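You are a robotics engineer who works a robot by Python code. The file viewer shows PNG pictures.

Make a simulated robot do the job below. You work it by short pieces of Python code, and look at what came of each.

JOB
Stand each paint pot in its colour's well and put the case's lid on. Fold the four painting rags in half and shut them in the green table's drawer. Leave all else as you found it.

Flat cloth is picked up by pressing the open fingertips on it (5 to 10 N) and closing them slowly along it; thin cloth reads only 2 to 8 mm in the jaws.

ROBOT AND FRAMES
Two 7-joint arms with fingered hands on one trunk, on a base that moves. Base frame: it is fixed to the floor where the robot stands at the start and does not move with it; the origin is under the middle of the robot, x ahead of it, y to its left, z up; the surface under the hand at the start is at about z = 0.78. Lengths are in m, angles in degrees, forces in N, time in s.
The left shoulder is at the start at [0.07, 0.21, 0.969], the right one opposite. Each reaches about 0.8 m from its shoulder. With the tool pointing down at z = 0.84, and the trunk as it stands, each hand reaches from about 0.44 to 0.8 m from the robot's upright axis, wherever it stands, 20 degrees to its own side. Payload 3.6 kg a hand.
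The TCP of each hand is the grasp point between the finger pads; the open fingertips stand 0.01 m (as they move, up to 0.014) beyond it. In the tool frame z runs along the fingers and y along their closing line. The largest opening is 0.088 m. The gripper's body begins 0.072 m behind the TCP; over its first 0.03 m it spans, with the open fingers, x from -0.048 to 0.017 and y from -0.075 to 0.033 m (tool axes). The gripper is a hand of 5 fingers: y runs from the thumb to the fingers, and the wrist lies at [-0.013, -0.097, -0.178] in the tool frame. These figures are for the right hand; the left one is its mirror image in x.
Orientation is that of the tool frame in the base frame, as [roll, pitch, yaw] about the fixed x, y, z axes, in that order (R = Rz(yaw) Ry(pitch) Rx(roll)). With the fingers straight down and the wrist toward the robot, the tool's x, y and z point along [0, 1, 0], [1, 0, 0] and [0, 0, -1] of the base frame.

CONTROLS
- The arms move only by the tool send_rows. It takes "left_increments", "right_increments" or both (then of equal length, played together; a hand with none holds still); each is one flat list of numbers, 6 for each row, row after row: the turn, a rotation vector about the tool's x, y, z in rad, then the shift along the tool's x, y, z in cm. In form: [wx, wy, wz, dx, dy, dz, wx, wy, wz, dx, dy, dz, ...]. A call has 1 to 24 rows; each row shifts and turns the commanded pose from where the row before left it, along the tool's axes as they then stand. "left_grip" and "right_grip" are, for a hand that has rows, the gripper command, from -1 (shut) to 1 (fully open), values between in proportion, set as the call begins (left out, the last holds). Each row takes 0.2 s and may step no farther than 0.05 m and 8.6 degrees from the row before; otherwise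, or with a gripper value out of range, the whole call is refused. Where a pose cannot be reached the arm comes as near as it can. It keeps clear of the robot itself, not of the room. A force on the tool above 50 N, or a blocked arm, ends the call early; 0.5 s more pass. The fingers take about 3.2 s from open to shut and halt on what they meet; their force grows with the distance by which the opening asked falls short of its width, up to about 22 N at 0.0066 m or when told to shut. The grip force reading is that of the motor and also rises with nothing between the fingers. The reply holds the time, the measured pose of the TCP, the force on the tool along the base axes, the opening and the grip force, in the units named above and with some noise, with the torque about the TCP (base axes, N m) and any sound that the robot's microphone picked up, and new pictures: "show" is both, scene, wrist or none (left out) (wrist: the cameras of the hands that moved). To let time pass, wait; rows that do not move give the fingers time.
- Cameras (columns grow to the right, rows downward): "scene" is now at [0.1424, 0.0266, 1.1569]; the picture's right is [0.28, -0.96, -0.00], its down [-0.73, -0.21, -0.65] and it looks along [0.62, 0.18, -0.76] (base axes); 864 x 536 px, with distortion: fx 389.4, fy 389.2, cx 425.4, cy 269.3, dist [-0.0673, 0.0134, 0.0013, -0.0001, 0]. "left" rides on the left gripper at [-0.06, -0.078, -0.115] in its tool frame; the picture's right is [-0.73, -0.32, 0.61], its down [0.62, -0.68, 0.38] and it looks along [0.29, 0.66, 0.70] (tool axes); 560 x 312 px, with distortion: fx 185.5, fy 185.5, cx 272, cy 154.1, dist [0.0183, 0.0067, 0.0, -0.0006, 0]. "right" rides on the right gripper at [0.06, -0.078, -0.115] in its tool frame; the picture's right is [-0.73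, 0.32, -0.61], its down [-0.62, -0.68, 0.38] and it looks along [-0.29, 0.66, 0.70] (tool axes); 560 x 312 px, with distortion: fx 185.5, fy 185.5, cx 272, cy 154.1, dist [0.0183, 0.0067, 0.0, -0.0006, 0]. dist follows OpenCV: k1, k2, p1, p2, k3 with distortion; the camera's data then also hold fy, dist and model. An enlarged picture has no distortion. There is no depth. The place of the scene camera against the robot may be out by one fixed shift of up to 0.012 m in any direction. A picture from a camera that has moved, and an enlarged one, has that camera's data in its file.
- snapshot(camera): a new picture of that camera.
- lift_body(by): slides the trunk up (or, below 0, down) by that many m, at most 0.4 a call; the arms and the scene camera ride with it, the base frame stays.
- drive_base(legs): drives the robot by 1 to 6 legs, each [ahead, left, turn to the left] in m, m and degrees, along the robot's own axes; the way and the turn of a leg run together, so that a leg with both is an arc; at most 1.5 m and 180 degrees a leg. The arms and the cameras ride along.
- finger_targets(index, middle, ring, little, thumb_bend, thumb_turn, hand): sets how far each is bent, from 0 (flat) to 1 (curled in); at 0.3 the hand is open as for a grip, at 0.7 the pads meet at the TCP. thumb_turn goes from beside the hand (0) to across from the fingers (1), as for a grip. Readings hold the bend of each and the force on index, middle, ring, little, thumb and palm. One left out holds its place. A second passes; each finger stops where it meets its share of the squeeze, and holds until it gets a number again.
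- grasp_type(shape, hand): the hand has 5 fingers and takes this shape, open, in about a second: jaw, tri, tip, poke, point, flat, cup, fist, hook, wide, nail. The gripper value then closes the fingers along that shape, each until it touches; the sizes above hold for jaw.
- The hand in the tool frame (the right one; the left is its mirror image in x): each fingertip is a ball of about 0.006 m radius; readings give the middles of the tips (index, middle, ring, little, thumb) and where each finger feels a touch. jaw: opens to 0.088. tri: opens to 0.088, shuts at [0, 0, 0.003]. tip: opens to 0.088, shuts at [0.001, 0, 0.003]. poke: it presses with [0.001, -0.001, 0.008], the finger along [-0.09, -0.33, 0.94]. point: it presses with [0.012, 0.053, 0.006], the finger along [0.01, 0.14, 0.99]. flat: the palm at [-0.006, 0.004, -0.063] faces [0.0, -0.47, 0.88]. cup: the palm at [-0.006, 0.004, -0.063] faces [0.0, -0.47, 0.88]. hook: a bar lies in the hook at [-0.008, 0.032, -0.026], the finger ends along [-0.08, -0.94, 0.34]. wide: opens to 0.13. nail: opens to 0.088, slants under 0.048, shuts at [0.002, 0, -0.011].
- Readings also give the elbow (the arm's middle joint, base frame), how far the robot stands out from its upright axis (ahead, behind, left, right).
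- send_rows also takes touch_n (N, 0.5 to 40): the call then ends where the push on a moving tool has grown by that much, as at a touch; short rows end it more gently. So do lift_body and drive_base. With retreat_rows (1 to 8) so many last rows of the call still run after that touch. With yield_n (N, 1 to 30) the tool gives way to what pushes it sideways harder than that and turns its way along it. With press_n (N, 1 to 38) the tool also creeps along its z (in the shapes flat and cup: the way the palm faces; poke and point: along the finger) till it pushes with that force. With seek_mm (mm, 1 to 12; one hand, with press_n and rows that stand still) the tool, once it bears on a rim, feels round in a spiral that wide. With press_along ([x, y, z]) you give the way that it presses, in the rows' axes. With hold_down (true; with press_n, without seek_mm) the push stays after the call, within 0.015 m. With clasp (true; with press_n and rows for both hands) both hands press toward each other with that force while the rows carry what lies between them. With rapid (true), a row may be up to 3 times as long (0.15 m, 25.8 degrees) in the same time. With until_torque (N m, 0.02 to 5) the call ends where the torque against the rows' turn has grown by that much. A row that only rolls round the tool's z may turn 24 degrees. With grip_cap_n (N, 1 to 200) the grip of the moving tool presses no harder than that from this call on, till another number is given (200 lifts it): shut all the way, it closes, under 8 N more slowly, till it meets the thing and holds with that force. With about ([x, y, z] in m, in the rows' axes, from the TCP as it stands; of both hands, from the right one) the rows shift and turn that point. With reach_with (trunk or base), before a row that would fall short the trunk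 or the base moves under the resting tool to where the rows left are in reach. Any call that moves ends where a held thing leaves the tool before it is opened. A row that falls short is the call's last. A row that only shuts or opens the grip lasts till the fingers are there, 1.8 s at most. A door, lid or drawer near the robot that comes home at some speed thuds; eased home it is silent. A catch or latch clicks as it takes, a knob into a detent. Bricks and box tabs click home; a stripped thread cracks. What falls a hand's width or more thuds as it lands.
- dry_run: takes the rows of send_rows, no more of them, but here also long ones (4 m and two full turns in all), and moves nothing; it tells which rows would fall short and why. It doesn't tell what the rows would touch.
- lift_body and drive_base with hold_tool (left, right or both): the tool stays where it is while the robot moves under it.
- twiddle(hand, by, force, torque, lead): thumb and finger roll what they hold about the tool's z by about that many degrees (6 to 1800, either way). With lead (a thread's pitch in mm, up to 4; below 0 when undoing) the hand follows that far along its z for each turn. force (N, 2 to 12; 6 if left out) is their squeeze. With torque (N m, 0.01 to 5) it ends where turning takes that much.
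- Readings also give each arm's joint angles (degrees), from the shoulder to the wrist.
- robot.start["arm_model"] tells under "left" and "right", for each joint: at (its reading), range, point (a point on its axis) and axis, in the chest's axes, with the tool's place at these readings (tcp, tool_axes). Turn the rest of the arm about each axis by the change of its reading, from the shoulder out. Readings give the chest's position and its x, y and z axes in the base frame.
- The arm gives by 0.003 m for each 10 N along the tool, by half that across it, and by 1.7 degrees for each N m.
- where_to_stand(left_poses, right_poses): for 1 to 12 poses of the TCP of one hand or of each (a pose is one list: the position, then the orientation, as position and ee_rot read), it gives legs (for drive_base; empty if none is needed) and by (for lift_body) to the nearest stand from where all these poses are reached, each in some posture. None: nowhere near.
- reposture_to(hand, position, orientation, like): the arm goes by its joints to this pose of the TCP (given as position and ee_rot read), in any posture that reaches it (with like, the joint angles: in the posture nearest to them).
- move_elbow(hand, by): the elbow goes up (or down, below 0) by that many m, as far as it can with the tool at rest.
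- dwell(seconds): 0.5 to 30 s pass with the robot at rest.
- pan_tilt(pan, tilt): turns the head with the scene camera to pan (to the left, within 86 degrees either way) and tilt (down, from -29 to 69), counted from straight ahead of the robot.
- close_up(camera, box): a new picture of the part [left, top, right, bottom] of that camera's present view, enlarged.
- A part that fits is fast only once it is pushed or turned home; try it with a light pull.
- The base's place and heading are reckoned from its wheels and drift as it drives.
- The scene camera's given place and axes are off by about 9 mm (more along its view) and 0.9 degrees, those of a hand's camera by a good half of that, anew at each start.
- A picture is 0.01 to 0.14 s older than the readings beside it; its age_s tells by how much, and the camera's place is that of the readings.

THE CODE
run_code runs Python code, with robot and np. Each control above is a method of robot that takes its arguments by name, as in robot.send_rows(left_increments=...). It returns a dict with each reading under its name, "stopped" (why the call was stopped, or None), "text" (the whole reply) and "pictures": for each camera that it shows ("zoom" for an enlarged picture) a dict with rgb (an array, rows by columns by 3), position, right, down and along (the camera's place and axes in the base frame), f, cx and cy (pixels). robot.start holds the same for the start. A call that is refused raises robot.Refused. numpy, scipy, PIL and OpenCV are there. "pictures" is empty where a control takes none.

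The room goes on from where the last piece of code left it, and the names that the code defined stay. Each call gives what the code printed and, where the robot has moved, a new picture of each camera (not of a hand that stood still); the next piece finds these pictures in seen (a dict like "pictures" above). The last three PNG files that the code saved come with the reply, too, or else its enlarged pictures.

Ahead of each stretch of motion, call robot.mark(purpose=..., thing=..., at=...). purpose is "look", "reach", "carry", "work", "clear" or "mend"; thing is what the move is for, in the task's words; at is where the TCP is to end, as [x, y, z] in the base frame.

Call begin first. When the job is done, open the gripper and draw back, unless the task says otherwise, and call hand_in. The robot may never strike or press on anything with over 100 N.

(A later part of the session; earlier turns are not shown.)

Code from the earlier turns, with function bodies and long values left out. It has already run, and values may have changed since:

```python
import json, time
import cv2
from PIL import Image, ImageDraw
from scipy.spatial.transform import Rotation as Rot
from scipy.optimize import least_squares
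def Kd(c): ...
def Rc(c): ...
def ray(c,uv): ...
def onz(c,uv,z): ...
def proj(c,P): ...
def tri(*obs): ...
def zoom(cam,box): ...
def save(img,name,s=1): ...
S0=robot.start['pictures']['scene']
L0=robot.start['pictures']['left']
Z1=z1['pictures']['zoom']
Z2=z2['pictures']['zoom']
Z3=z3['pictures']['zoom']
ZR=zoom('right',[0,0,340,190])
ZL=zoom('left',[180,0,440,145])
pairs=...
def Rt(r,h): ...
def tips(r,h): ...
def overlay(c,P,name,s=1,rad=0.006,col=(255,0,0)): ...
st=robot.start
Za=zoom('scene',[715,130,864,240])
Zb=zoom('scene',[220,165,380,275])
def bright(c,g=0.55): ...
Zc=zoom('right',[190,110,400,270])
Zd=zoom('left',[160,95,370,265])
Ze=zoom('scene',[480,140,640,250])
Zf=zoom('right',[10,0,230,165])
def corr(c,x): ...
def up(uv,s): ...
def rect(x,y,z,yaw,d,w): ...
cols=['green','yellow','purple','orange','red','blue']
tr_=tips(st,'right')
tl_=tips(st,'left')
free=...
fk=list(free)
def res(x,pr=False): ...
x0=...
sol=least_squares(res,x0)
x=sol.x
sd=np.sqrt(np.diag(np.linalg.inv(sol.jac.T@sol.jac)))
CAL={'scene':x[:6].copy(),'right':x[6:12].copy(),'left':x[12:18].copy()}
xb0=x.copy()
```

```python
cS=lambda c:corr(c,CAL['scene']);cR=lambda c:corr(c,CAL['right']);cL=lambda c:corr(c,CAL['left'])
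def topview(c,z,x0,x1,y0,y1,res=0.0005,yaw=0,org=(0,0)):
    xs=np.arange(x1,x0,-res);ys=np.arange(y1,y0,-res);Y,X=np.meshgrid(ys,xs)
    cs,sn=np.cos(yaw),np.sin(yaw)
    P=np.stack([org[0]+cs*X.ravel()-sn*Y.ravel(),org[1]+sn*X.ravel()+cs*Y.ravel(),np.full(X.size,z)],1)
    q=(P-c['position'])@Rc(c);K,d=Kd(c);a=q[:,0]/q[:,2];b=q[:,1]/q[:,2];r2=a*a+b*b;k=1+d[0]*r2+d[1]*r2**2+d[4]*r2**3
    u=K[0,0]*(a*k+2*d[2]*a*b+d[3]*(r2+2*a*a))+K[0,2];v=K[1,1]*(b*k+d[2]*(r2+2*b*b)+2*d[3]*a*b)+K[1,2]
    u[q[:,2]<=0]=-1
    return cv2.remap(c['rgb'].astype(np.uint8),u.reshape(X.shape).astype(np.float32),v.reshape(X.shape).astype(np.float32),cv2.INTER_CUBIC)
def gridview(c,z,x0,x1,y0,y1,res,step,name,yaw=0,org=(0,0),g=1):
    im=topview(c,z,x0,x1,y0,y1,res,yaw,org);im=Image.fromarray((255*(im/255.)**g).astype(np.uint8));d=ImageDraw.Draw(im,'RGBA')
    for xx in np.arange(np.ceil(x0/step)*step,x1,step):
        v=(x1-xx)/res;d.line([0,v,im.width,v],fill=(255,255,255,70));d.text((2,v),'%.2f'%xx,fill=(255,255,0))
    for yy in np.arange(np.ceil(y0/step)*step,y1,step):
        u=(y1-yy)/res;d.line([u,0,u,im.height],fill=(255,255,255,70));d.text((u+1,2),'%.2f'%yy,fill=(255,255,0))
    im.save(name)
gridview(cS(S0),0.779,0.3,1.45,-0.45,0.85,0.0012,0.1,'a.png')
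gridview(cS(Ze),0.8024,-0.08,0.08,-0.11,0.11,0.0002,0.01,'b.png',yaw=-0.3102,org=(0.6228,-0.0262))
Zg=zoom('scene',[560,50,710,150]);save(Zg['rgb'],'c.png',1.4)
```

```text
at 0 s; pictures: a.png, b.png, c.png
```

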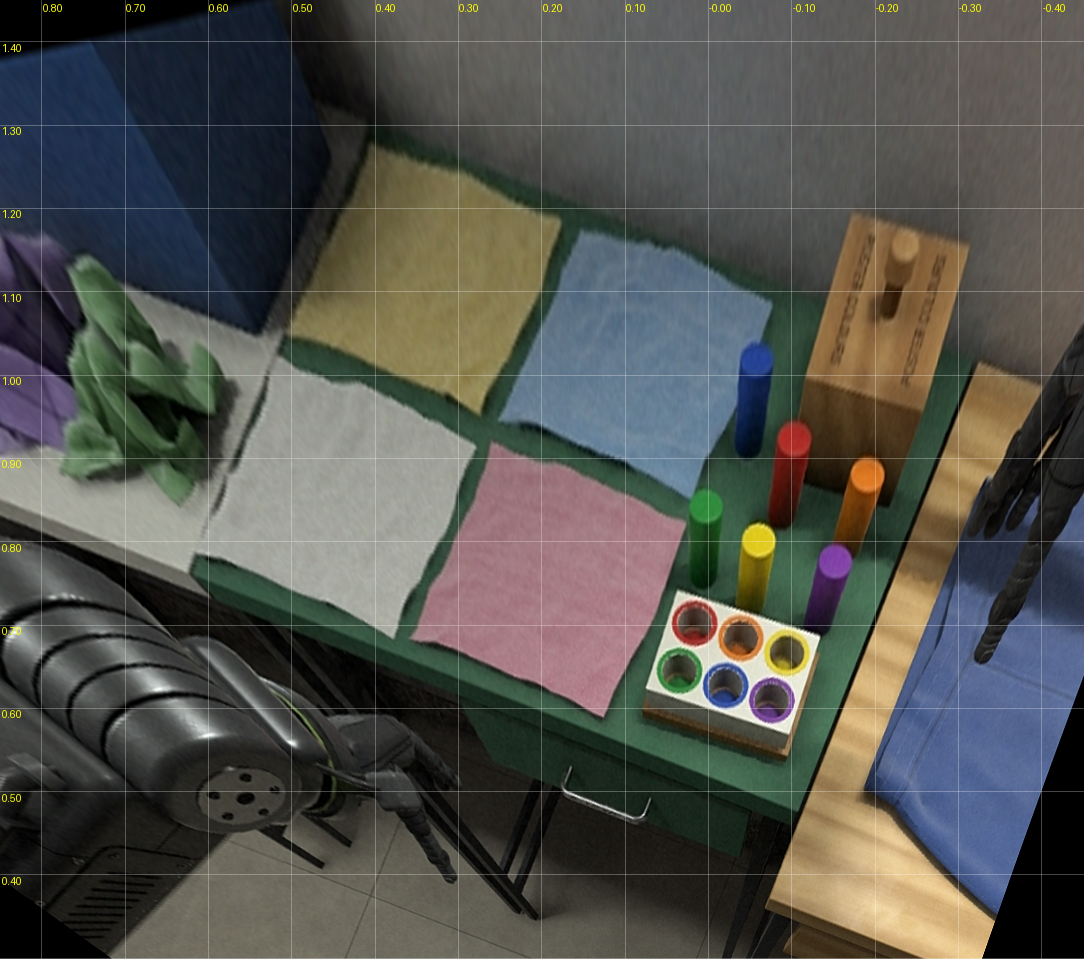

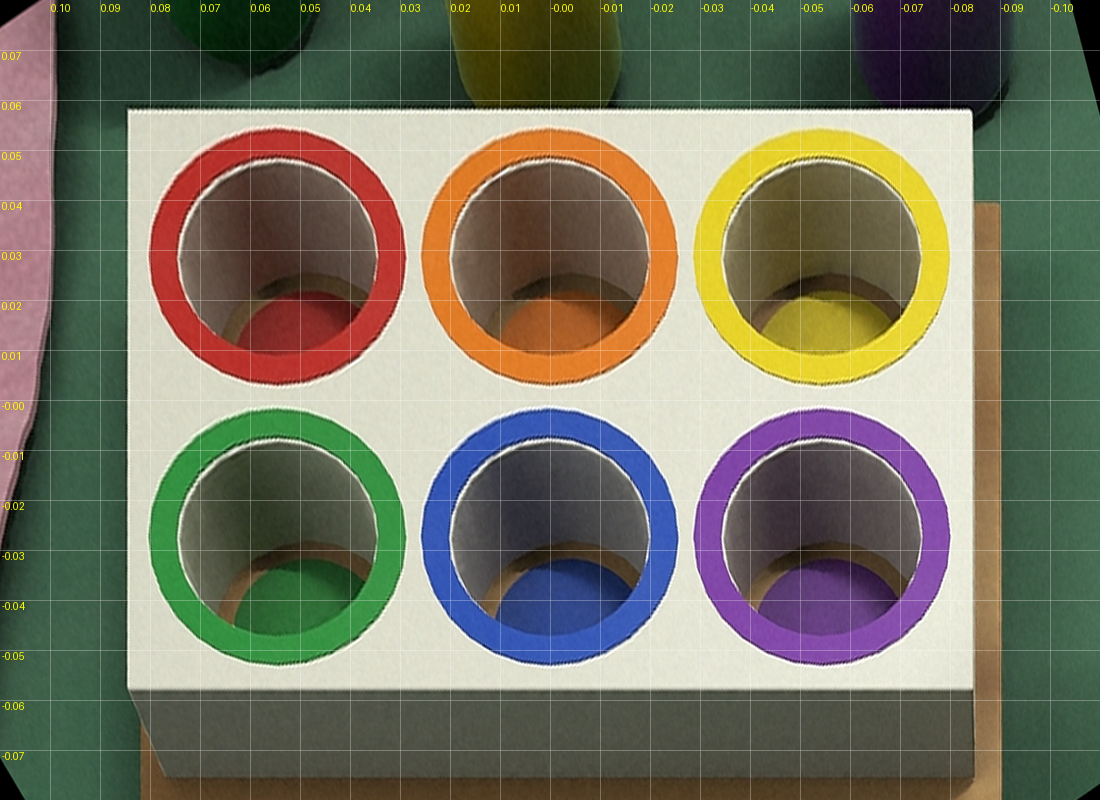

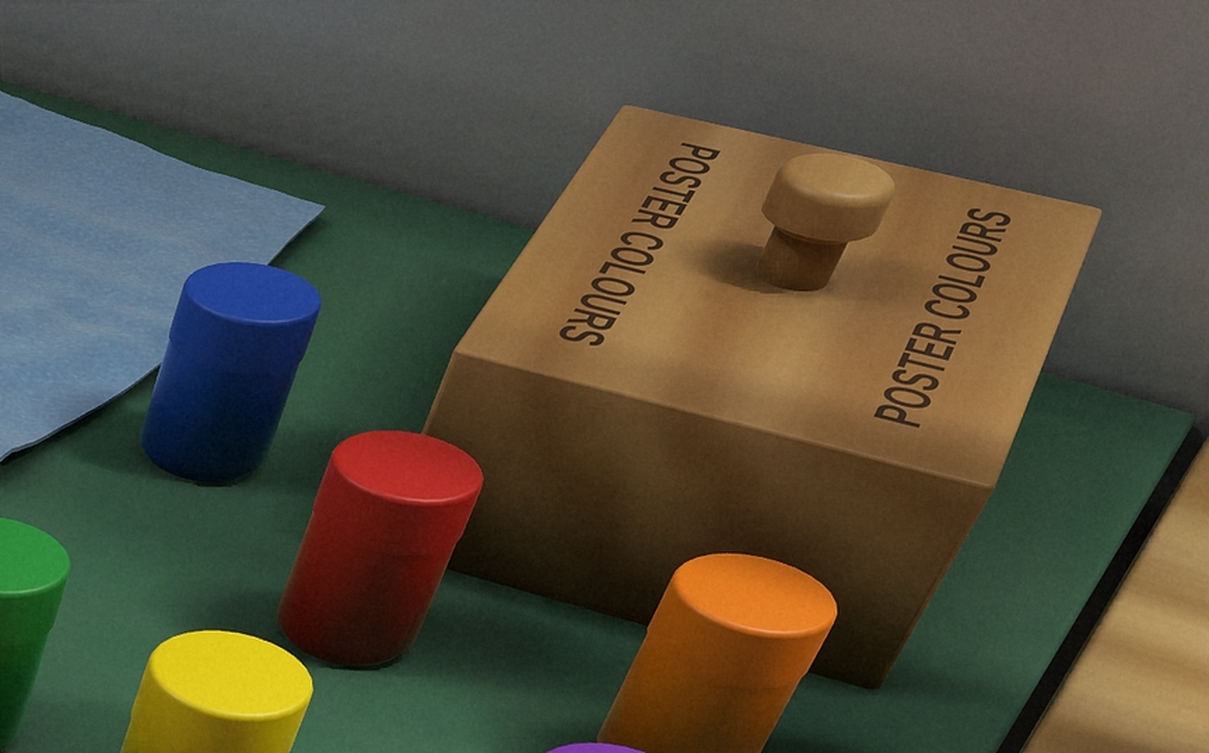

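```python
AM=robot.start['arm_model']
def rodr(a,t):
    K=np.array([[0,-a[2],a[1]],[a[2],0,-a[0]],[-a[1],a[0],0]]);return np.eye(3)+np.sin(t)*K+(1-np.cos(t))*K@K
AMn={h:dict(at=np.radians(AM[h]['at']),rng=np.radians(AM[h]['range']),pt=np.array(AM[h]['point']),ax=np.array([np.array(a)/np.linalg.norm(a) for a in AM[h]['axis']]),tcp=np.array(AM[h]['tcp']),R=np.array(AM[h]['tool_axes']).T) for h in AM}
def fk_(h,q):
    m=AMn[h];R=np.eye(3);t=np.zeros(3);P=[];A=[]
    for i in range(7):
        p=R@m['pt'][i]+t;a=R@m['ax'][i];P.append(p);A.append(a)
        Ri=rodr(a,q[i]-m['at'][i]);R=Ri@R;t=Ri@(t-p)+p
    return R@m['tcp']+t,R@m['R'],np.array(P),np.array(A)
def ik(h,p,R,q0,it=60,marg=3):
    m=AMn[h];q=q0.copy();lo=m['rng'][:,0]+np.radians(marg);hi=m['rng'][:,1]-np.radians(marg)
    for k in range(it):
        pp,RR,P,A=fk_(h,q);e=np.r_[p-pp,0.25*Rot.from_matrix(R@RR.T).as_rotvec()]
        if np.linalg.norm(e)<2e-4: break
        J=np.vstack([np.cross(A,pp-P).T,0.25*A.T]);act=np.ones(7,bool)
        for _ in range(3):
            Ja=J*act;dq=Ja.T@np.linalg.solve(Ja@Ja.T+1e-4*np.eye(6),e)
            bad=((q<=lo+1e-6)&(dq<0))|((q>=hi-1e-6)&(dq>0))
            if not bad.any():break
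            act&=~bad
        dq*=min(1,0.25/max(1e-9,np.abs(dq).max()));q=np.clip(q+dq,lo,hi)
    return q,np.linalg.norm(e)
def Rz(d): return Rot.from_euler('z',d,degrees=True).as_matrix()
RD=np.array([[0,1,0],[1,0,0],[0,0,-1.]])
def Rdown(yaw,tilt=0): # yaw: direction of tool y (thumb->fingers); tilt>0: fingertips swing forward
    return Rz(yaw)@Rot.from_euler('y',-tilt,degrees=True).as_matrix()@RD
TY=-22.4;TO=np.array([0.478,-0.105,0])
def T2B(u,v,z): return TO+Rz(TY)@np.array([u,v,z])
def B2T(p): return Rz(TY).T@(np.array(p,float)-TO)
for n,p in [('case',[.6228,-.0262,.8]),('lid',[.942,-.1808,.83]),('hL',xb0[47:50]),('hR',xb0[50:53]),('drBL',xb0[53:56]),('rob',[0,0,0])]+[(k,[*xb0[31+2*i:33+2*i],.82]) for i,k in enumerate(cols)]: print(n,B2T(p))
# reach map, right hand, chest frame
for dz in (-0.15,-0.22,-0.3):
  for yaw in (-45,0,45,75):
    print('dz',dz,'yaw',yaw)
    for y in (0.1,-0.05,-0.2,-0.35):
        ok=[xx for xx in np.arange(0.2,0.95,0.025) if ik('right',np.array([xx,y,dz]),Rdown(yaw),AMn['right']['at'])[1]<1e-3]
        print('   y',y,(round(min(ok),3),round(max(ok),3),len(ok)) if ok else None,end='')
    print()
```

```text
case [0.1038 0.128  0.8   ]
lid [0.4579 0.1067 0.83  ]
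hL [-0.0005  0.3179  0.7096]
hR [0.001  0.1973 0.7101]
drBL [-0.0061  0.4588  0.6715]
rob [-0.4819 -0.0851  0.    ]
green [0.218  0.2098 0.82  ]
yellow [0.2062 0.1449 0.82  ]
purple [0.2149 0.0603 0.82  ]
orange [0.3114 0.0642 0.82  ]
red [0.3191 0.1501 0.82  ]
blue [0.3824 0.2193 0.82  ]
dz -0.15 yaw -45
   y 0.1 None   y -0.05 (np.float64(0.275), np.float64(0.7), 18)   y -0.2 (np.float64(0.4), np.float64(0.725), 14)   y -0.35 (np.float64(0.475), np.float64(0.725), 11)
dz -0.15 yaw 0
   y 0.1 (np.float64(0.2), np.float64(0.675), 20)   y -0.05 (np.float64(0.375), np.float64(0.725), 15)   y -0.2 (np.float64(0.425), np.float64(0.75), 14)   y -0.35 (np.float64(0.375), np.float64(0.7), 14)
dz -0.15 yaw 45
   y 0.1 (np.float64(0.225), np.float64(0.625), 17)   y -0.05 (np.float64(0.375), np.float64(0.6), 10)   y -0.2 (np.float64(0.375), np.float64(0.425), 3)   y -0.35 (np.float64(0.375), np.float64(0.4), 2)
dz -0.15 yaw 75
   y 0.1 (np.float64(0.225), np.float64(0.425), 9)   y -0.05 (np.float64(0.325), np.float64(0.35), 2)   y -0.2 None   y -0.35 None
dz -0.22 yaw -45
   y 0.1 None   y -0.05 (np.float64(0.275), np.float64(0.7), 18)   y -0.2 (np.float64(0.4), np.float64(0.725), 14)   y -0.35 (np.float64(0.45), np.float64(0.725), 12)
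dz -0.22 yaw 0
   y 0.1 (np.float64(0.275), np.float64(0.675), 17)   y -0.05 (np.float64(0.375), np.float64(0.725), 15)   y -0.2 (np.float64(0.425), np.float64(0.75), 14)   y -0.35 (np.float64(0.375), np.float64(0.7), 14)
dz -0.22 yaw 45
   y 0.1 (np.float64(0.225), np.float64(0.625), 17)   y -0.05 (np.float64(0.375), np.float64(0.6), 10)   y -0.2 (np.float64(0.375), np.float64(0.475), 5)   y -0.35 (np.float64(0.275), np.float64(0.4), 6)
dz -0.22 yaw 75
   y 0.1 (np.float64(0.225), np.float64(0.45), 10)   y -0.05 (np.float64(0.325), np.float64(0.375), 3)   y -0.2 None   y -0.35 (np.float64(0.225), np.float64(0.35), 6)
dz -0.3 yaw -45
   y 0.1 None   y -0.05 (np.float64(0.25), np.float64(0.675), 18)   y -0.2 (np.float64(0.425), np.float64(0.725), 13)   y -0.35 (np.float64(0.4), np.float64(0.725), 14)
dz -0.3 yaw 0
   y 0.1 (np.float64(0.3), np.float64(0.65), 15)   y -0.05 (np.float64(0.35), np.float64(0.725), 16)   y -0.2 (np.float64(0.4), np.float64(0.75), 15)   y -0.35 (np.float64(0.35), np.float64(0.7), 15)
dz -0.3 yaw 45
   y 0.1 (np.float64(0.2), np.float64(0.625), 18)   y -0.05 (np.float64(0.35), np.float64(0.6), 11)   y -0.2 (np.float64(0.35), np.float64(0.5), 7)   y -0.35 (np.float64(0.2), np.float64(0.375), 8)
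dz -0.3 yaw 75
   y 0.1 (np.float64(0.2), np.float64(0.45), 11)   y -0.05 (np.float64(0.3), np.float64(0.4), 5)   y -0.2 None   y -0.35 (np.float64(0.2), np.float64(0.325), 6)
at 0 s; pictures: none, as the robot has not moved
```

```python
save(bright(S0,0.6)['rgb'],'a.png',1.5)
save(bright(L0,0.6)['rgb'],'b.png',2.2)
for uv in [(334,306),(508,440),(510,488),(190,226)]: print('leg',uv,B2T(onz(cS(S0),uv,0)))
for uv in [(540,190),(482,165),(302,200)]: print('legL',uv,B2T(onz(cL(L0),uv,0)))
for z in (0.1,0.2,0.3,0.4): print(z,[onz(cS(S0),uv,z) for uv in [(405,516),(345,535),(465,535)]],[onz(cL(L0),uv,z) for uv in [(505,305),(530,288),(558,284)]])
print('wood corner',B2T(onz(cS(S0),(579,360),0.779)),'green corner',B2T(onz(cS(S0),(612,287),0.779)),B2T(onz(cS(S0),(243,98),0.779)),B2T(onz(cS(S0),(716,106),0.779)))
```

```text
leg (334, 306) [0.0245 0.7467 0.    ]
leg (508, 440) [0.0273 0.0196 0.    ]
leg (510, 488) [-0.0749 -0.052   0.    ]
leg (190, 226) [-0.0987  1.5503  0.    ]
legL (540, 190) [-0.075  -0.0461  0.    ]
legL (482, 165) [0.0289 0.026  0.    ]
legL (302, 200) [0.0299 0.7398 0.    ]
0.1 [array([0.2366, 0.1141, 0.1   ]), array([0.1584, 0.2329, 0.1   ]), array([ 0.2404, -0.0297,  0.1   ])] [array([0.2162, 0.178 , 0.1   ]), array([0.2306, 0.1113, 0.1   ]), array([0.2256, 0.0661, 0.1   ])]
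0.2 [array([0.2275, 0.1061, 0.2   ]), array([0.1568, 0.2137, 0.2   ]), array([ 0.231 , -0.0241,  0.2   ])] [array([0.2313, 0.1837, 0.2   ]), array([0.244, 0.125, 0.2  ]), array([0.2396, 0.0852, 0.2   ])]
0.3 [array([0.2184, 0.0981, 0.3   ]), array([0.1551, 0.1944, 0.3   ]), array([ 0.2215, -0.0184,  0.3   ])] [array([0.2465, 0.1894, 0.3   ]), array([0.2574, 0.1387, 0.3   ]), array([0.2536, 0.1044, 0.3   ])]
0.4 [array([0.2094, 0.0901, 0.4   ]), array([0.1534, 0.1752, 0.4   ]), array([ 0.2121, -0.0128,  0.4   ])] [array([0.2616, 0.1951, 0.4   ]), array([0.2708, 0.1525, 0.4   ]), array([0.2676, 0.1236, 0.4   ])]
wood corner [-0.1192 -0.0114  0.779 ] green corner [-0.0038 -0.0002  0.779 ] [-0.0133  0.7723  0.779 ] [0.5812 0.0101 0.779 ]
at 0 s; pictures: a.png, b.png
```

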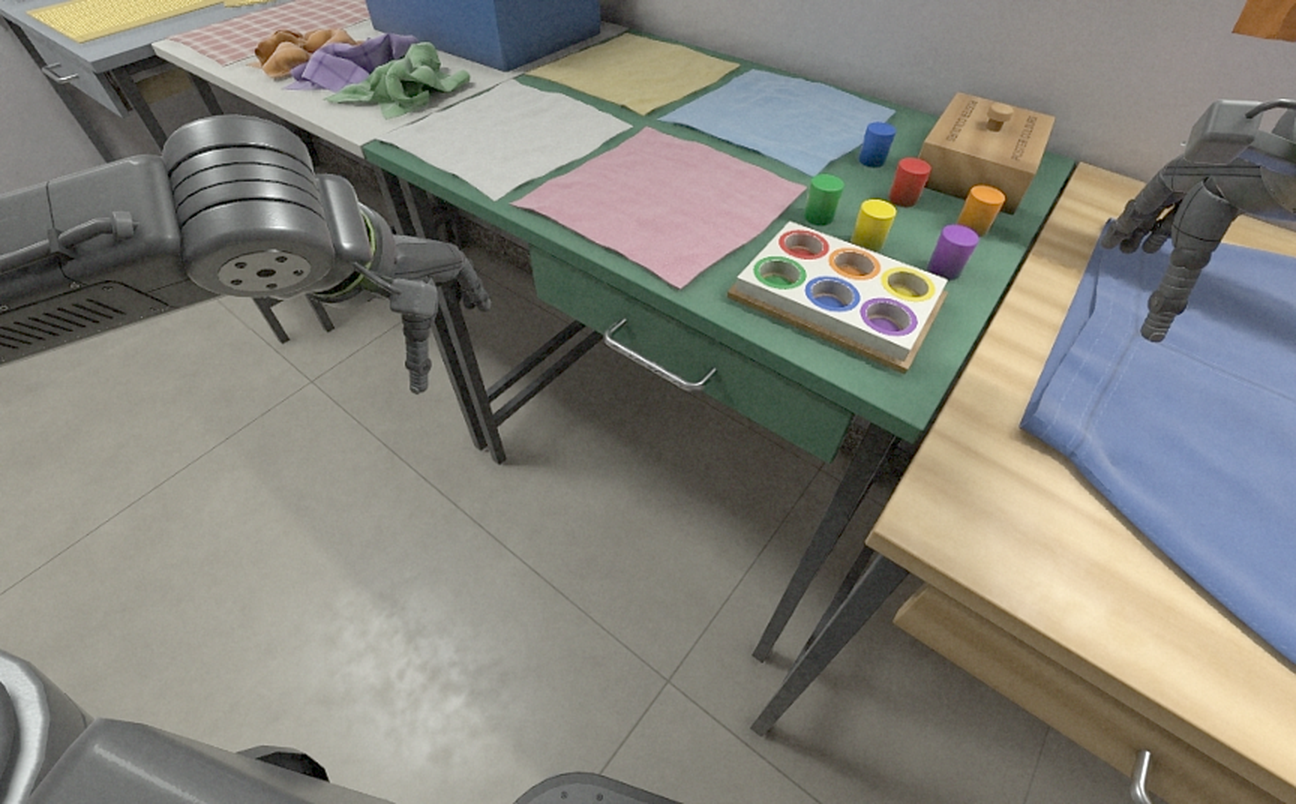

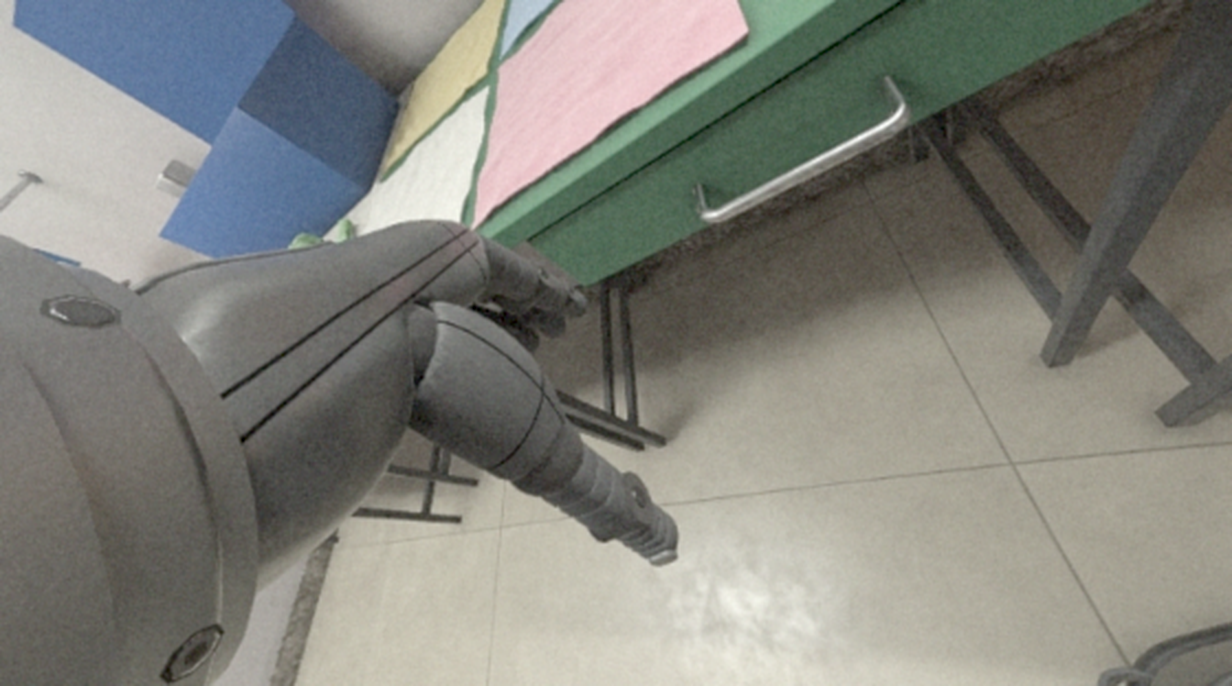

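```python
TY=-21.8;TO=onz(cS(S0),(612,287),0.779)*[1,1,0]
caseC=np.array([.6228,-.0262,.8024]);caseY=np.degrees(-0.3102)
WL={'red':(.0285,.0545),'orange':(.0285,0),'yellow':(.0285,-.0545),'green':(-.0275,.0545),'blue':(-.0275,0),'purple':(-.0275,-.0545)}
wellP=lambda k:caseC+Rz(caseY)@np.array([*WL[k],0])
potP={k:np.array([*xb0[31+2*i:33+2*i],.823]) for i,k in enumerate(cols)}
def tochest(p,R,stand):
    u,v,hd,cz=stand;o=T2B(u,v,cz);Q=Rz(TY+hd);return Q.T@(p-o),Q.T@R
def feas(h,p,R,stand,q0=None,marg=6):
    pp,RR=tochest(p,R,stand);q,e=ik(h,pp,RR,AMn[h]['at'] if q0 is None else q0,it=40,marg=marg);return e<1e-3
t0=time.time()
for cz in (1.05,1.15):
 for u in (-0.36,-0.32):
  for v,hd in ((0.2,0),(0.3,0),(0.3,-15),(0.2,15)):
    s=(u,v,hd,cz);out=[]
    for n,p in [('bluepot',potP['blue']*[1,1,0]+[0,0,.81]),('orpot',potP['orange']*[1,1,0]+[0,0,.81]),('wG',wellP('green')*[1,1,0]+[0,0,.88]),('wP',wellP('purple')*[1,1,0]+[0,0,.88]),('wY',wellP('yellow')*[1,1,0]+[0,0,.82]),('knob',np.array([.942,-.1808,.85]))]:
        ok=[y for y in range(-60,61,15) if feas('right',p,Rdown(TY+y),s)]
        out.append(f"{n}:{(ok[0],ok[-1]) if ok else None}")
    print(s,*out)
print(time.time()-t0)
```

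```text
(-0.36, 0.2, 0, 1.05) bluepot:None orpot:(-60, 15) wG:(-60, 60) wP:(-60, 45) wY:(-60, 45) knob:None
(-0.36, 0.3, 0, 1.05) bluepot:(0, 0) orpot:(-60, 15) wG:(-60, 45) wP:(-30, 30) wY:(-45, 30) knob:None
(-0.36, 0.3, -15, 1.05) bluepot:None orpot:(-45, 0) wG:(-60, 45) wP:(-60, 30) wY:(-60, 30) knob:None
(-0.36, 0.2, 15, 1.05) bluepot:(-30, 15) orpot:(-60, 30) wG:(-60, 60) wP:None wY:(-15, 45) knob:None
(-0.32, 0.2, 0, 1.05) bluepot:(-15, 15) orpot:(-60, 30) wG:(-60, 60) wP:(-60, 45) wY:(-60, 45) knob:None
(-0.32, 0.3, 0, 1.05) bluepot:(-45, 15) orpot:(-60, 15) wG:(-60, 45) wP:(30, 30) wY:(-45, 30) knob:None
(-0.32, 0.3, -15, 1.05) bluepot:None orpot:(-60, 15) wG:(-60, 45) wP:(-60, 30) wY:(-60, 30) knob:None
(-0.32, 0.2, 15, 1.05) bluepot:(-45, 30) orpot:(-45, 30) wG:(-60, -30) wP:None wY:(30, 45) knob:(-30, 15)
(-0.36, 0.2, 0, 1.15) bluepot:None orpot:(-60, 15) wG:(-60, 60) wP:(-60, 45) wY:(-60, 45) knob:None
(-0.36, 0.3, 0, 1.15) bluepot:None orpot:(-60, 15) wG:(-60, 60) wP:(-30, 30) wY:(-60, 30) knob:None
(-0.36, 0.3, -15, 1.15) bluepot:None orpot:(-30, 0) wG:(-60, 45) wP:(-60, 30) wY:(-60, 30) knob:None
(-0.36, 0.2, 15, 1.15) bluepot:(-15, 15) orpot:(-60, 30) wG:(-60, 60) wP:(45, 45) wY:(-30, 45) knob:None
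(-0.32, 0.2, 0, 1.15) bluepot:None orpot:(-60, 30) wG:(-60, 60) wP:(-60, 60) wY:(-60, 60) knob:None
(-0.32, 0.3, 0, 1.15) bluepot:(-30, 15) orpot:(-60, 15) wG:(-60, 60) wP:(15, 45) wY:(-45, 45) knob:None
(-0.32, 0.3, -15, 1.15) bluepot:None orpot:(-60, 15) wG:(-60, 60) wP:(-60, 45) wY:(-60, 30) knob:None
(-0.32, 0.2, 15, 1.15) bluepot:(-45, 30) orpot:(-60, 30) wG:(-60, 60) wP:None wY:(0, 60) knob:(-30, 15)
5.6498425006866455
at 0 s; pictures: none, as the robot has not moved
```

```python
LAST=[robot.start]
def upd(r):
    LAST[0]=r;return r
def cur(): return LAST[0]
def leg_to(u,v,hd=0):
    x,y,h=cur()['robot x, y, heading'];g=T2B(u,v,0)[:2];d=(Rz(h).T@np.r_[g-[x,y],0])[:2];th=np.radians(TY+hd-h)
    if abs(th)>1e-4:
        M=np.array([[np.sin(th),-(1-np.cos(th))],[1-np.cos(th),np.sin(th)]])/th;d=np.linalg.solve(M,d)
    return [float(d[0]),float(d[1]),float(np.degrees(th))]
def brief(r,hs=('left','right')):
    print('t',r['t'],'stopped',r['stopped'],'base',r['robot x, y, heading'],'chest',r['chest position'])
    for h in hs:
        print(' ',h,'T',B2T(r[h+'_position']),'rot',r[h+'_ee_rot'],'F',r[h+'_wrist_force'],'w',r[h+'_grip_width'],'g',r[h+'_grasp_force'],'ff',r[h+'_finger forces'],'q',r[h+'_joint angles'])
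robot.mark(purpose='reach',thing='paint pots',at=[float(a) for a in T2B(0.21,0.05,0.996)])
upd(robot.lift_body(by=0.08))
lg=leg_to(-0.32,0.25);print(lg)
upd(robot.drive_base(legs=[lg]));brief(cur())
robot.mark(purpose='look',thing='paint pots and case',at=cur()['right_position'])
upd(robot.pan_tilt(pan=-3,tilt=47));print(cur()['text'])
```

```text
[0.21954095848282879, 0.29538260419417867, -21.6]
t 4.0 stopped None base [0.2662, 0.2373, -21.8] chest [0.2652, 0.2371, 1.0491]
  left T [0.1002 0.5192 0.9002] rot [180.0, -0.1, 68.0] F [0.5, -0.2, 0.3] w 0.0878 g 0.1 ff [0.0, 0.0, 0.1, 0.0, 0.0, 0.0] q [74.8, 83.7, -67.4, 138.1, 64.0, -74.8, 56.8]
  right T [0.2058 0.0364 0.997 ] rot [-179.9, -0.1, 68.1] F [0.2, -0.1, 0.3] w 0.0878 g 0.2 ff [0.0, 0.1, 0.1, 0.0, 0.1, 0.0] q [129.3, 52.1, -114.9, 112.3, -97.7, 68.1, -118.7]
t: 5.2
left_position: [0.762, 0.3423, 0.8991]
left_ee_rot: [-179.9, 0.0, 68.0]
left_wrist_force: [0.1, -0.2, 0.5]
left_ft_torque: [0.04, 0.04, 0.01]
left_grip_width: 0.0878
left_grasp_force: 0.0
left_shape: jaw
left_bend: [0.3, 0.3, 0.3, 0.3, 0.3, 0.97]
left_finger forces: [0.1, 0.0, 0.0, 0.1, 0.1, 0.0]
left_fingertips: [[-0.0047, 0.0484, 0.0023], [0.0089, 0.0502, 0.0028], [0.0219, 0.0504, 0.0003], [0.0363, 0.0479, -0.0158], [-0.0004, -0.0502, 0.0021]]
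left_joint angles: [74.8, 83.6, -67.4, 138.0, 64.0, -74.7, 56.8]
left_elbow: [0.578, 0.665, 1.044]
right_position: [0.6809, -0.1451, 0.9966]
right_ee_rot: [-179.9, 0.0, 68.2]
right_wrist_force: [-0.3, -0.3, -0.3]
right_ft_torque: [0.02, -0.05, -0.01]
right_grip_width: 0.0878
right_grasp_force: 0.1
right_shape: jaw
right_bend: [0.3, 0.3, 0.3, 0.3, 0.3, 0.97]
right_finger forces: [0.0, 0.0, 0.0, 0.1, 0.0, 0.0]
right_fingertips: [[0.0049, 0.049, 0.001], [-0.0093, 0.0502, 0.0028], [-0.0226, 0.0495, 0.0002], [-0.0362, 0.0474, -0.0158], [0.0003, -0.0499, 0.0006]]
right_joint angles: [129.2, 52.0, -114.9, 112.2, -97.7, 68.1, -118.7]
right_elbow: [0.324, -0.255, 1.172]
trunk travel left (down, up): [-0.585, 0.355]
robot x, y, heading: [0.2664, 0.2374, -21.8]
stands out: [0.59, 0.27, 0.58, 0.51]
chest position: [0.2666, 0.2382, 1.0491]
chest axes: [[0.9277, -0.3733, -0.0022], [0.3733, 0.9277, -0.0004], [0.0021, -0.0005, 1.0]]
head pan, tilt: [-2.9, 47.0]
at 5 s; pictures: scene, right, left
```

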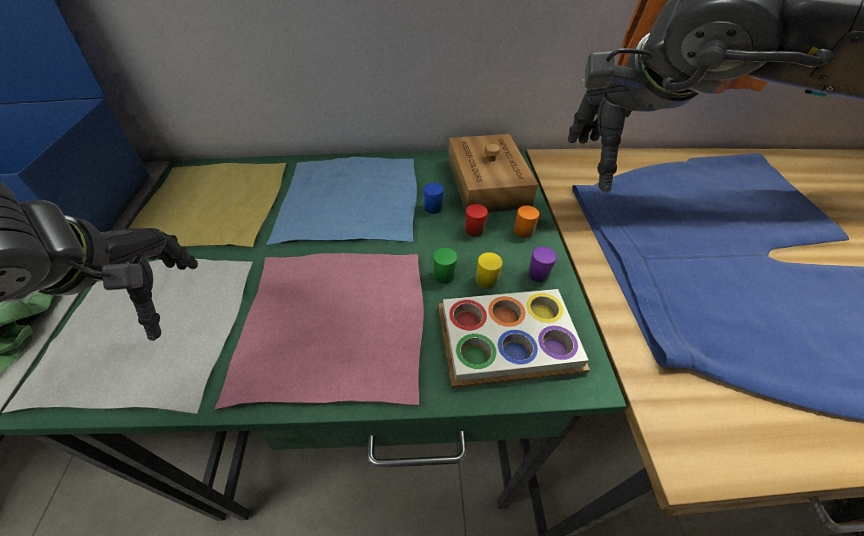

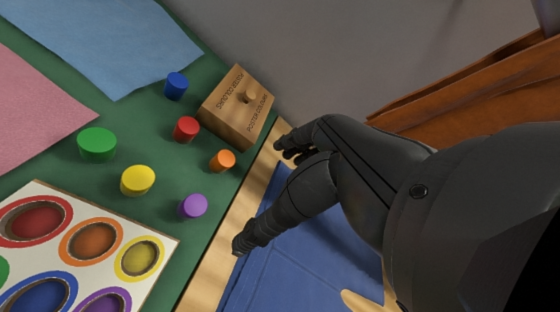

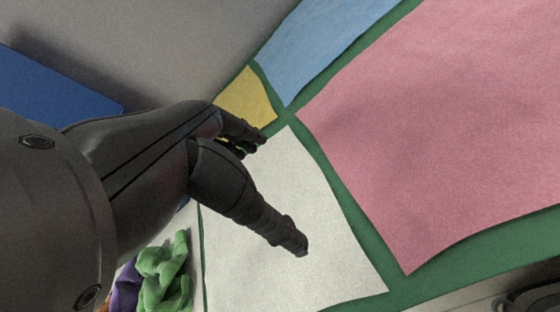

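```python
st1=cur();S1=seen['scene'];R1=seen['right'];L1=seen['left']
A1=zoom('scene',[425,275,605,395]);A2=zoom('scene',[400,125,580,295]);A3=zoom('right',[0,40,290,312])
save(A1['rgb'],'a.png',1.4);save(A2['rgb'],'b.png',1.4);save(A3['rgb'],'c.png',2.4)
print(A1['rgb'].shape,A2['rgb'].shape,A3['rgb'].shape)
```

```text
(538, 864, 3) (538, 864, 3) (312, 560, 3)
at 5 s; pictures: a.png, b.png, c.png
```

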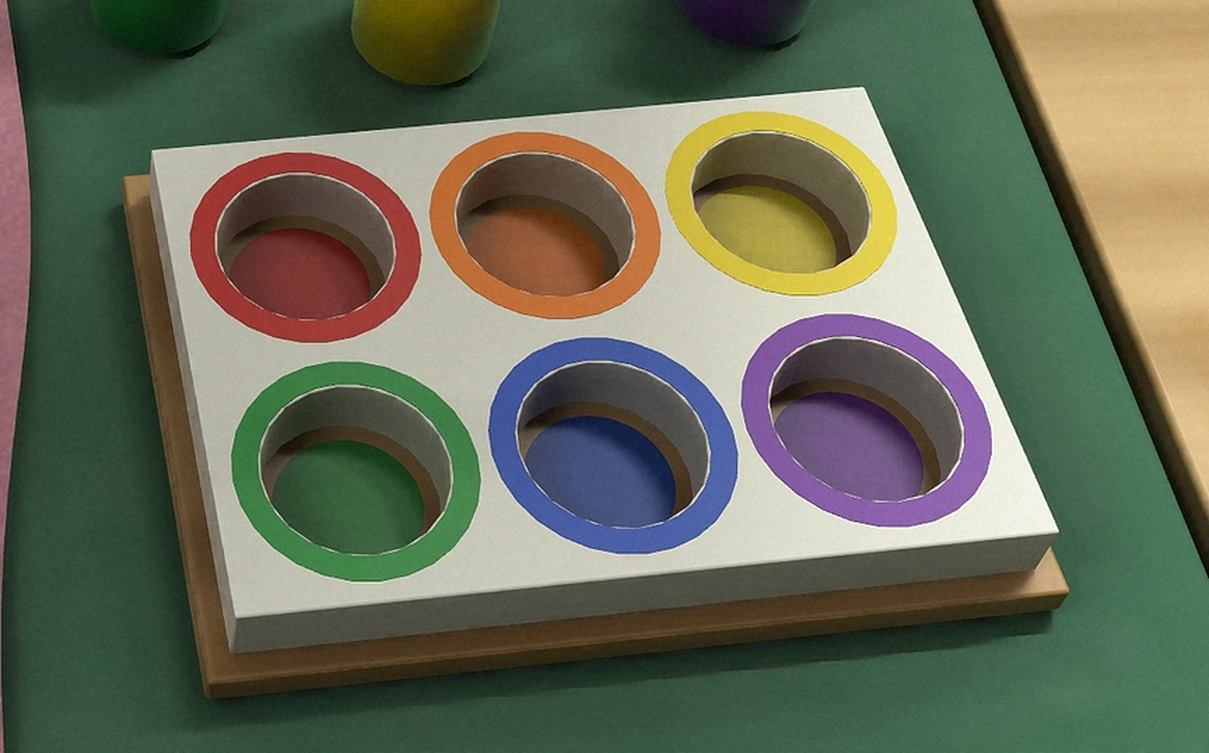

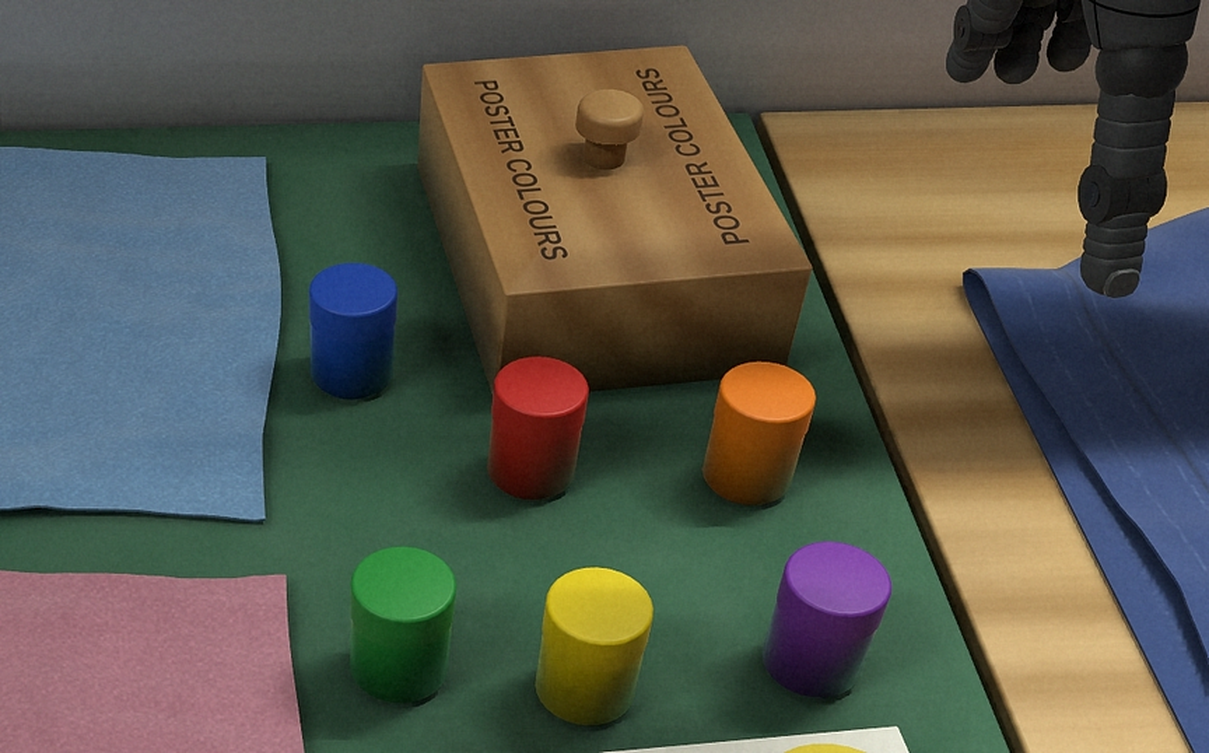

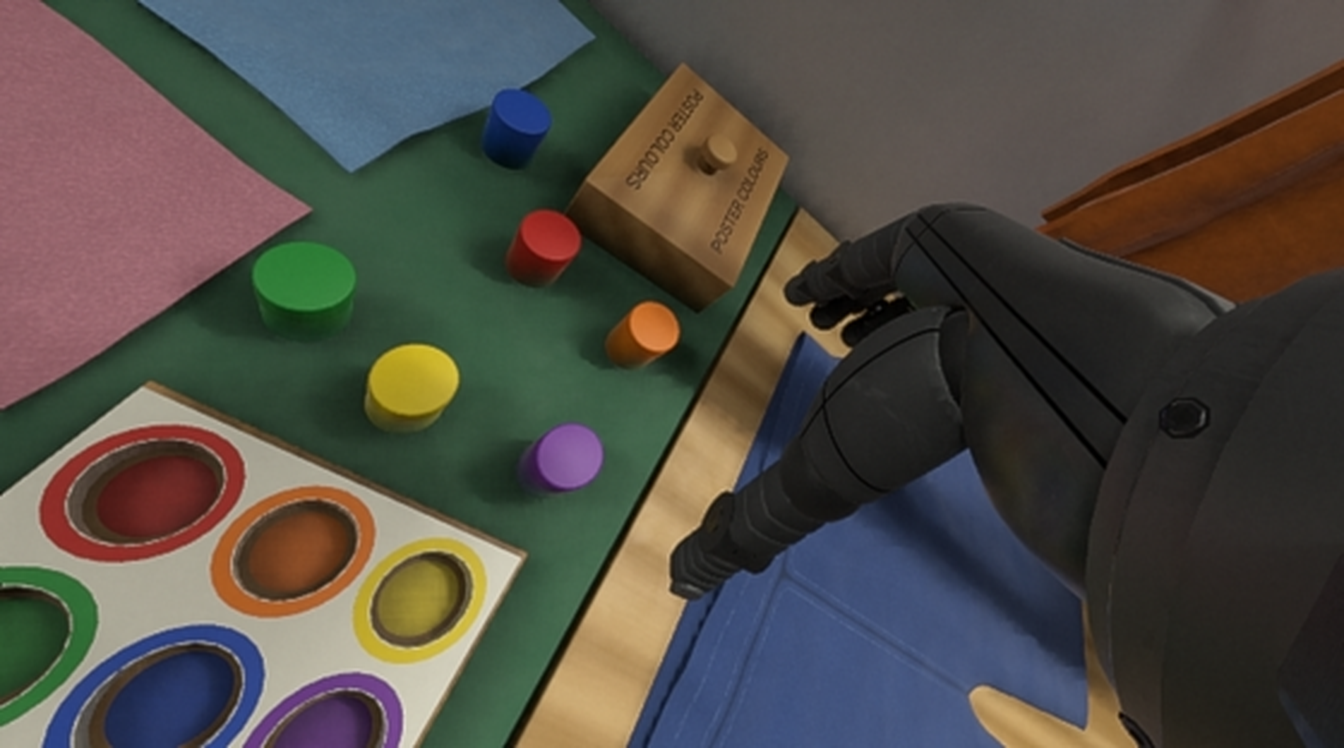

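```python
def moved(c,d,piv):
    c=dict(c);Q=Rz(np.degrees(d[2]));piv=np.array([piv[0],piv[1],0])
    c['position']=Q@(np.array(c['position'])-piv)+piv+np.array([d[0],d[1],0])
    for k in('right','down','along'): c[k]=Q@np.array(c[k])
    return c
def scorr(c,xc,sh,hd):
    c=corr(c,xc);c['position']=c['position']+Rz(hd)@sh;return c
OBS=[] # (stand, cam, pic, uv, name, sigma)
def add(s,k,c,sc,d,sig):
    for n,uv in d.items(): OBS.append((s,k,c,up(uv,sc),n,sig))
add(0,'s',Ze,1.4,{'insFL':(135,319),'insBL':(370,66),'insBR':(1086,320),'insFR':(911,637),'baseFL':(91,381),'baseFR':(899,723),'baseBR':(1087,376)},1.2)
add(0,'r',Zf,2,{'insFL':(170,57),'insBL':(596,77),'insBR':(857,431),'insFR':(562,553),'baseFL':(146,91),'baseFR':(551,595),'baseBR':(858,455),'blueFR':(818,81),'blueBR':(1079,119)},0.8)
add(0,'s',Z1,1,{k:pairs[k][0] for k in cols+['blueFR','blueBR']},1.5);add(0,'r',ZR,1,{k:pairs[k][1] for k in cols+['lidFL','lidFR','lidBL','lidBR']},1.2)
add(0,'s',Zg,1.4,{'lidFL':(455,351),'lidFR':(992,486),'lidBL':(624,105),'lidBR':(1102,210),'knob':(834,178)},1.5)
for k in ['pinkFR','hL','hR','drBL','pinkFL','pinkBL','whBR']:
    for c,kk,uv in free[k]: add(0,kk,c,1,{k:uv},1.5)
add(1,'s',A1,1.4,{'insFL':(237,618),'insBL':(151,150),'insBR':(864,87),'insFR':(1059,531),'baseFL':(205,684),'baseFR':(1069,592),'baseBL':(123,177)},1.2)
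add(1,'s',A2,1.4,{'lidFL':(507,294),'lidFR':(810,267),'lidBL':(423,65),'lidBR':(686,45),'knob':(610,107),'blue':(353,290),'red':(541,386),'orange':(767,392),'green':(403,583),'yellow':(599,606),'purple':(837,578),'blueFR':(264,519),'blueBR':(266,157),'pinkBR':(286,575)},1.2)
add(1,'r',A3,2.4,{'lidFL':(587,181),'lidFR':(733,286),'lidBL':(683,64),'lidBR':(789,159),'knob':(721,151),'blue':(521,112),'red':(550,235),'orange':(654,327),'green':(304,277),'yellow':(413,379),'purple':(569,457),'blueFR':(351,171),'blueBR':(594,37),'pinkBR':(312,210),'insBL':(143,386),'insBR':(522,556)},0.6)
add(1,'l',L1,1,{'pinkFL':(407,275),'pinkBL':(296,116),'whBR':(287,125)},0.8)
add(1,'s',S1,1,{'pinkFL':(215,408),'pinkBL':(266,257),'whBR':(252,261),'pinkFR':(419,404)},0.8)
TIPS=[]
for c,k,s,T,sc,d,sig,hd in [(Za,'s',0,tr_,1,{0:(180,163),1:(245,176),2:(320,174),4:(318,440)},7,0),(Zb,'s',0,tl_,1,{0:(546,191),1:(503,182),2:(456,163),4:(338,447)},7,0),
  (Zc,'r',0,tr_,2,{0:(499,137),1:(535,172),2:(579,201),4:(348,535)},3,0),(Zd,'l',0,tl_,2,{0:(545,161),1:(509,194),4:(685,553)},3,0),
  (A2,'s',1,tips(st1,'right'),1.4,{0:(966,61),1:(1016,60),2:(1068,50),4:(1108,268)},5,-21.8)]:
    for i,uv in d.items(): TIPS.append((k,c,up(uv,sc),T[i],sig,hd))
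FREE=['pinkFR','hL','hR','drBL','pinkFL','pinkBL','whBR','blueFR','blueBR','pinkBR']
HD={0:-0.2,1:-21.8}
def model(x):
    P={}
    for k,p in rect(*x[24:30]).items():P['ins'+k]=p
    for k,p in rect(*x[30:36]).items():P['lid'+k]=p
    P['knob']=np.array([x[30],x[31],x[36]])
    for k,p in rect(x[24],x[25],x[37],x[27],x[38],x[39]).items():P['base'+k]=p
    for i,k in enumerate(cols):P[k]=np.array([x[42+2*i],x[43+2*i],x[40]])
    for i,k in enumerate(FREE):P[k]=x[54+3*i:57+3*i]
    return P
def res2(x,pr=False):
    X={'s':x[0:6],'r':x[6:12],'l':x[12:18]};r=[];P=model(x);cache={}
    cam=lambda k,c,hd: scorr(c,X[k],x[18:21],hd) if k=='s' else corr(c,X[k])
    r.extend(x[0:3]/0.012);r.extend(x[3:6]/0.006);r.extend(x[18:21]/0.005);r.extend(x[21:24]/[0.02,0.02,0.03])
    for o in (6,12): r.extend(x[o:o+3]/0.007);r.extend(x[o+3:o+6]/0.004)
    for s,k,c,uv,n,sig in OBS:
        if id(c) not in cache:
            cc=cam(k,c,HD[s]);cache[id(c)]=moved(cc,x[21:24],(0.6,0)) if s==0 else cc
        e=proj(cache[id(c)],P[n])[0]-uv;r.extend(e/sig)
        if pr and np.abs(e/sig).max()>1.2:print(s,k,n,e.round(1))
    for k,c,uv,p,sig,hd in TIPS:
        e=proj(cam(k,c,hd),p)[0]-uv;r.extend(e/sig)
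        if pr:print('tip',k,e.round(1),end=';')
    for k in FREE:
        if k[:4] in('pink','blue','whBR'): r.append((P[k][2]-x[41])/0.002)
    return np.array(r)
fp={k:xb0[44+3*i:47+3*i] for i,k in enumerate(fk)};fp['pinkBR']=np.array([.82,.03,.78])
x0=np.r_[xb0[:18],np.zeros(6),xb0[18:30],0.86,0.786,0.126,0.178,0.823,0.781,xb0[31:43],np.array([fp[k] for k in FREE]).ravel()]
sol=least_squares(res2,x0,loss='soft_l1');x=sol.x;print(sol.cost);res2(x,True);print()
sd=np.sqrt(np.diag(np.linalg.inv(sol.jac.T@sol.jac)))
print(x[:24].reshape(4,6),'\n',sd[:24].reshape(4,6));print('ins',x[24:30],sd[24:30],'\nlid',x[30:36],'knobz',x[36],'base',x[37:40],'potz',x[40],'cloth',x[41]);print(x[42:54].reshape(-1,2),sd[42:54])
xb1=x.copy()
```

```text
38.894450185728445
0 r baseBR [0.3 1.4]
0 r lidFR [ 1.7 -0.3]
0 r lidBR [-1.6  0.9]
0 s knob [1.8 1.2]
0 l pinkFL [-2.2  2.3]
1 s baseFL [ 1.7 -0.9]
1 r knob [ 0.4 -0.8]
1 l pinkBL [-0.9 -2. ]
1 s pinkBL [-0.3  1. ]
tip s [ 7.2 -1.8];tip s [ 3.1 -0.7];tip s [0.5 3.3];tip s [ 6.5 -1.8];tip s [-2.8  2.9];tip s [-1.1 -0.4];tip s [1.9 2. ];tip s [2.5 1.3];tip r [-1.5  1.1];tip r [-2.3  0.4];tip r [-4.5  0.4];tip r [-1.  -4.2];tip l [-1.1  1.2];tip l [-1.5 -0.8];tip l [1.  0.1];tip s [ 1.1 -3. ];tip s [-1.3 -0.2];tip s [-2.5  1.1];tip s [-0.3 -2.9];
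[[-0.0165 -0.0103 -0.0116 -0.0016  0.006  -0.0027]
 [-0.002   0.0119 -0.0071  0.002   0.0007 -0.0099]
 [-0.0088 -0.0011 -0.0064  0.002   0.004   0.002 ]
 [ 0.0032  0.0052 -0.001  -0.0067 -0.0096  0.0024]] 
 [[0.0018 0.0022 0.0019 0.0019 0.0032 0.0033]
 [0.0029 0.0027 0.0024 0.0008 0.0009 0.0017]
 [0.0058 0.0044 0.0041 0.001  0.0015 0.0018]
 [0.0016 0.002  0.0043 0.0011 0.0009 0.0012]]
ins [ 0.616  -0.0351  0.803  -0.3066  0.1166  0.1685] [0.001  0.0011 0.0016 0.0028 0.0005 0.0007] 
lid [ 0.9427 -0.1906  0.8318 -0.2753  0.1781  0.1264] knobz 0.8565678907486695 base [0.7865 0.127  0.1795] potz 0.8228911639545925 cloth 0.7806877255164882
[[ 0.7542 -0.0024]
 [ 0.7184 -0.0583]
 [ 0.6961 -0.1397]
 [ 0.7894 -0.1741]
 [ 0.8274 -0.0965]
 [ 0.9118 -0.0563]] [0.0014 0.001  0.0013 0.0011 0.0013 0.0014 0.0016 0.0015 0.0017 0.0013 0.002  0.0012]
at 5 s; pictures: none, as the robot has not moved
```

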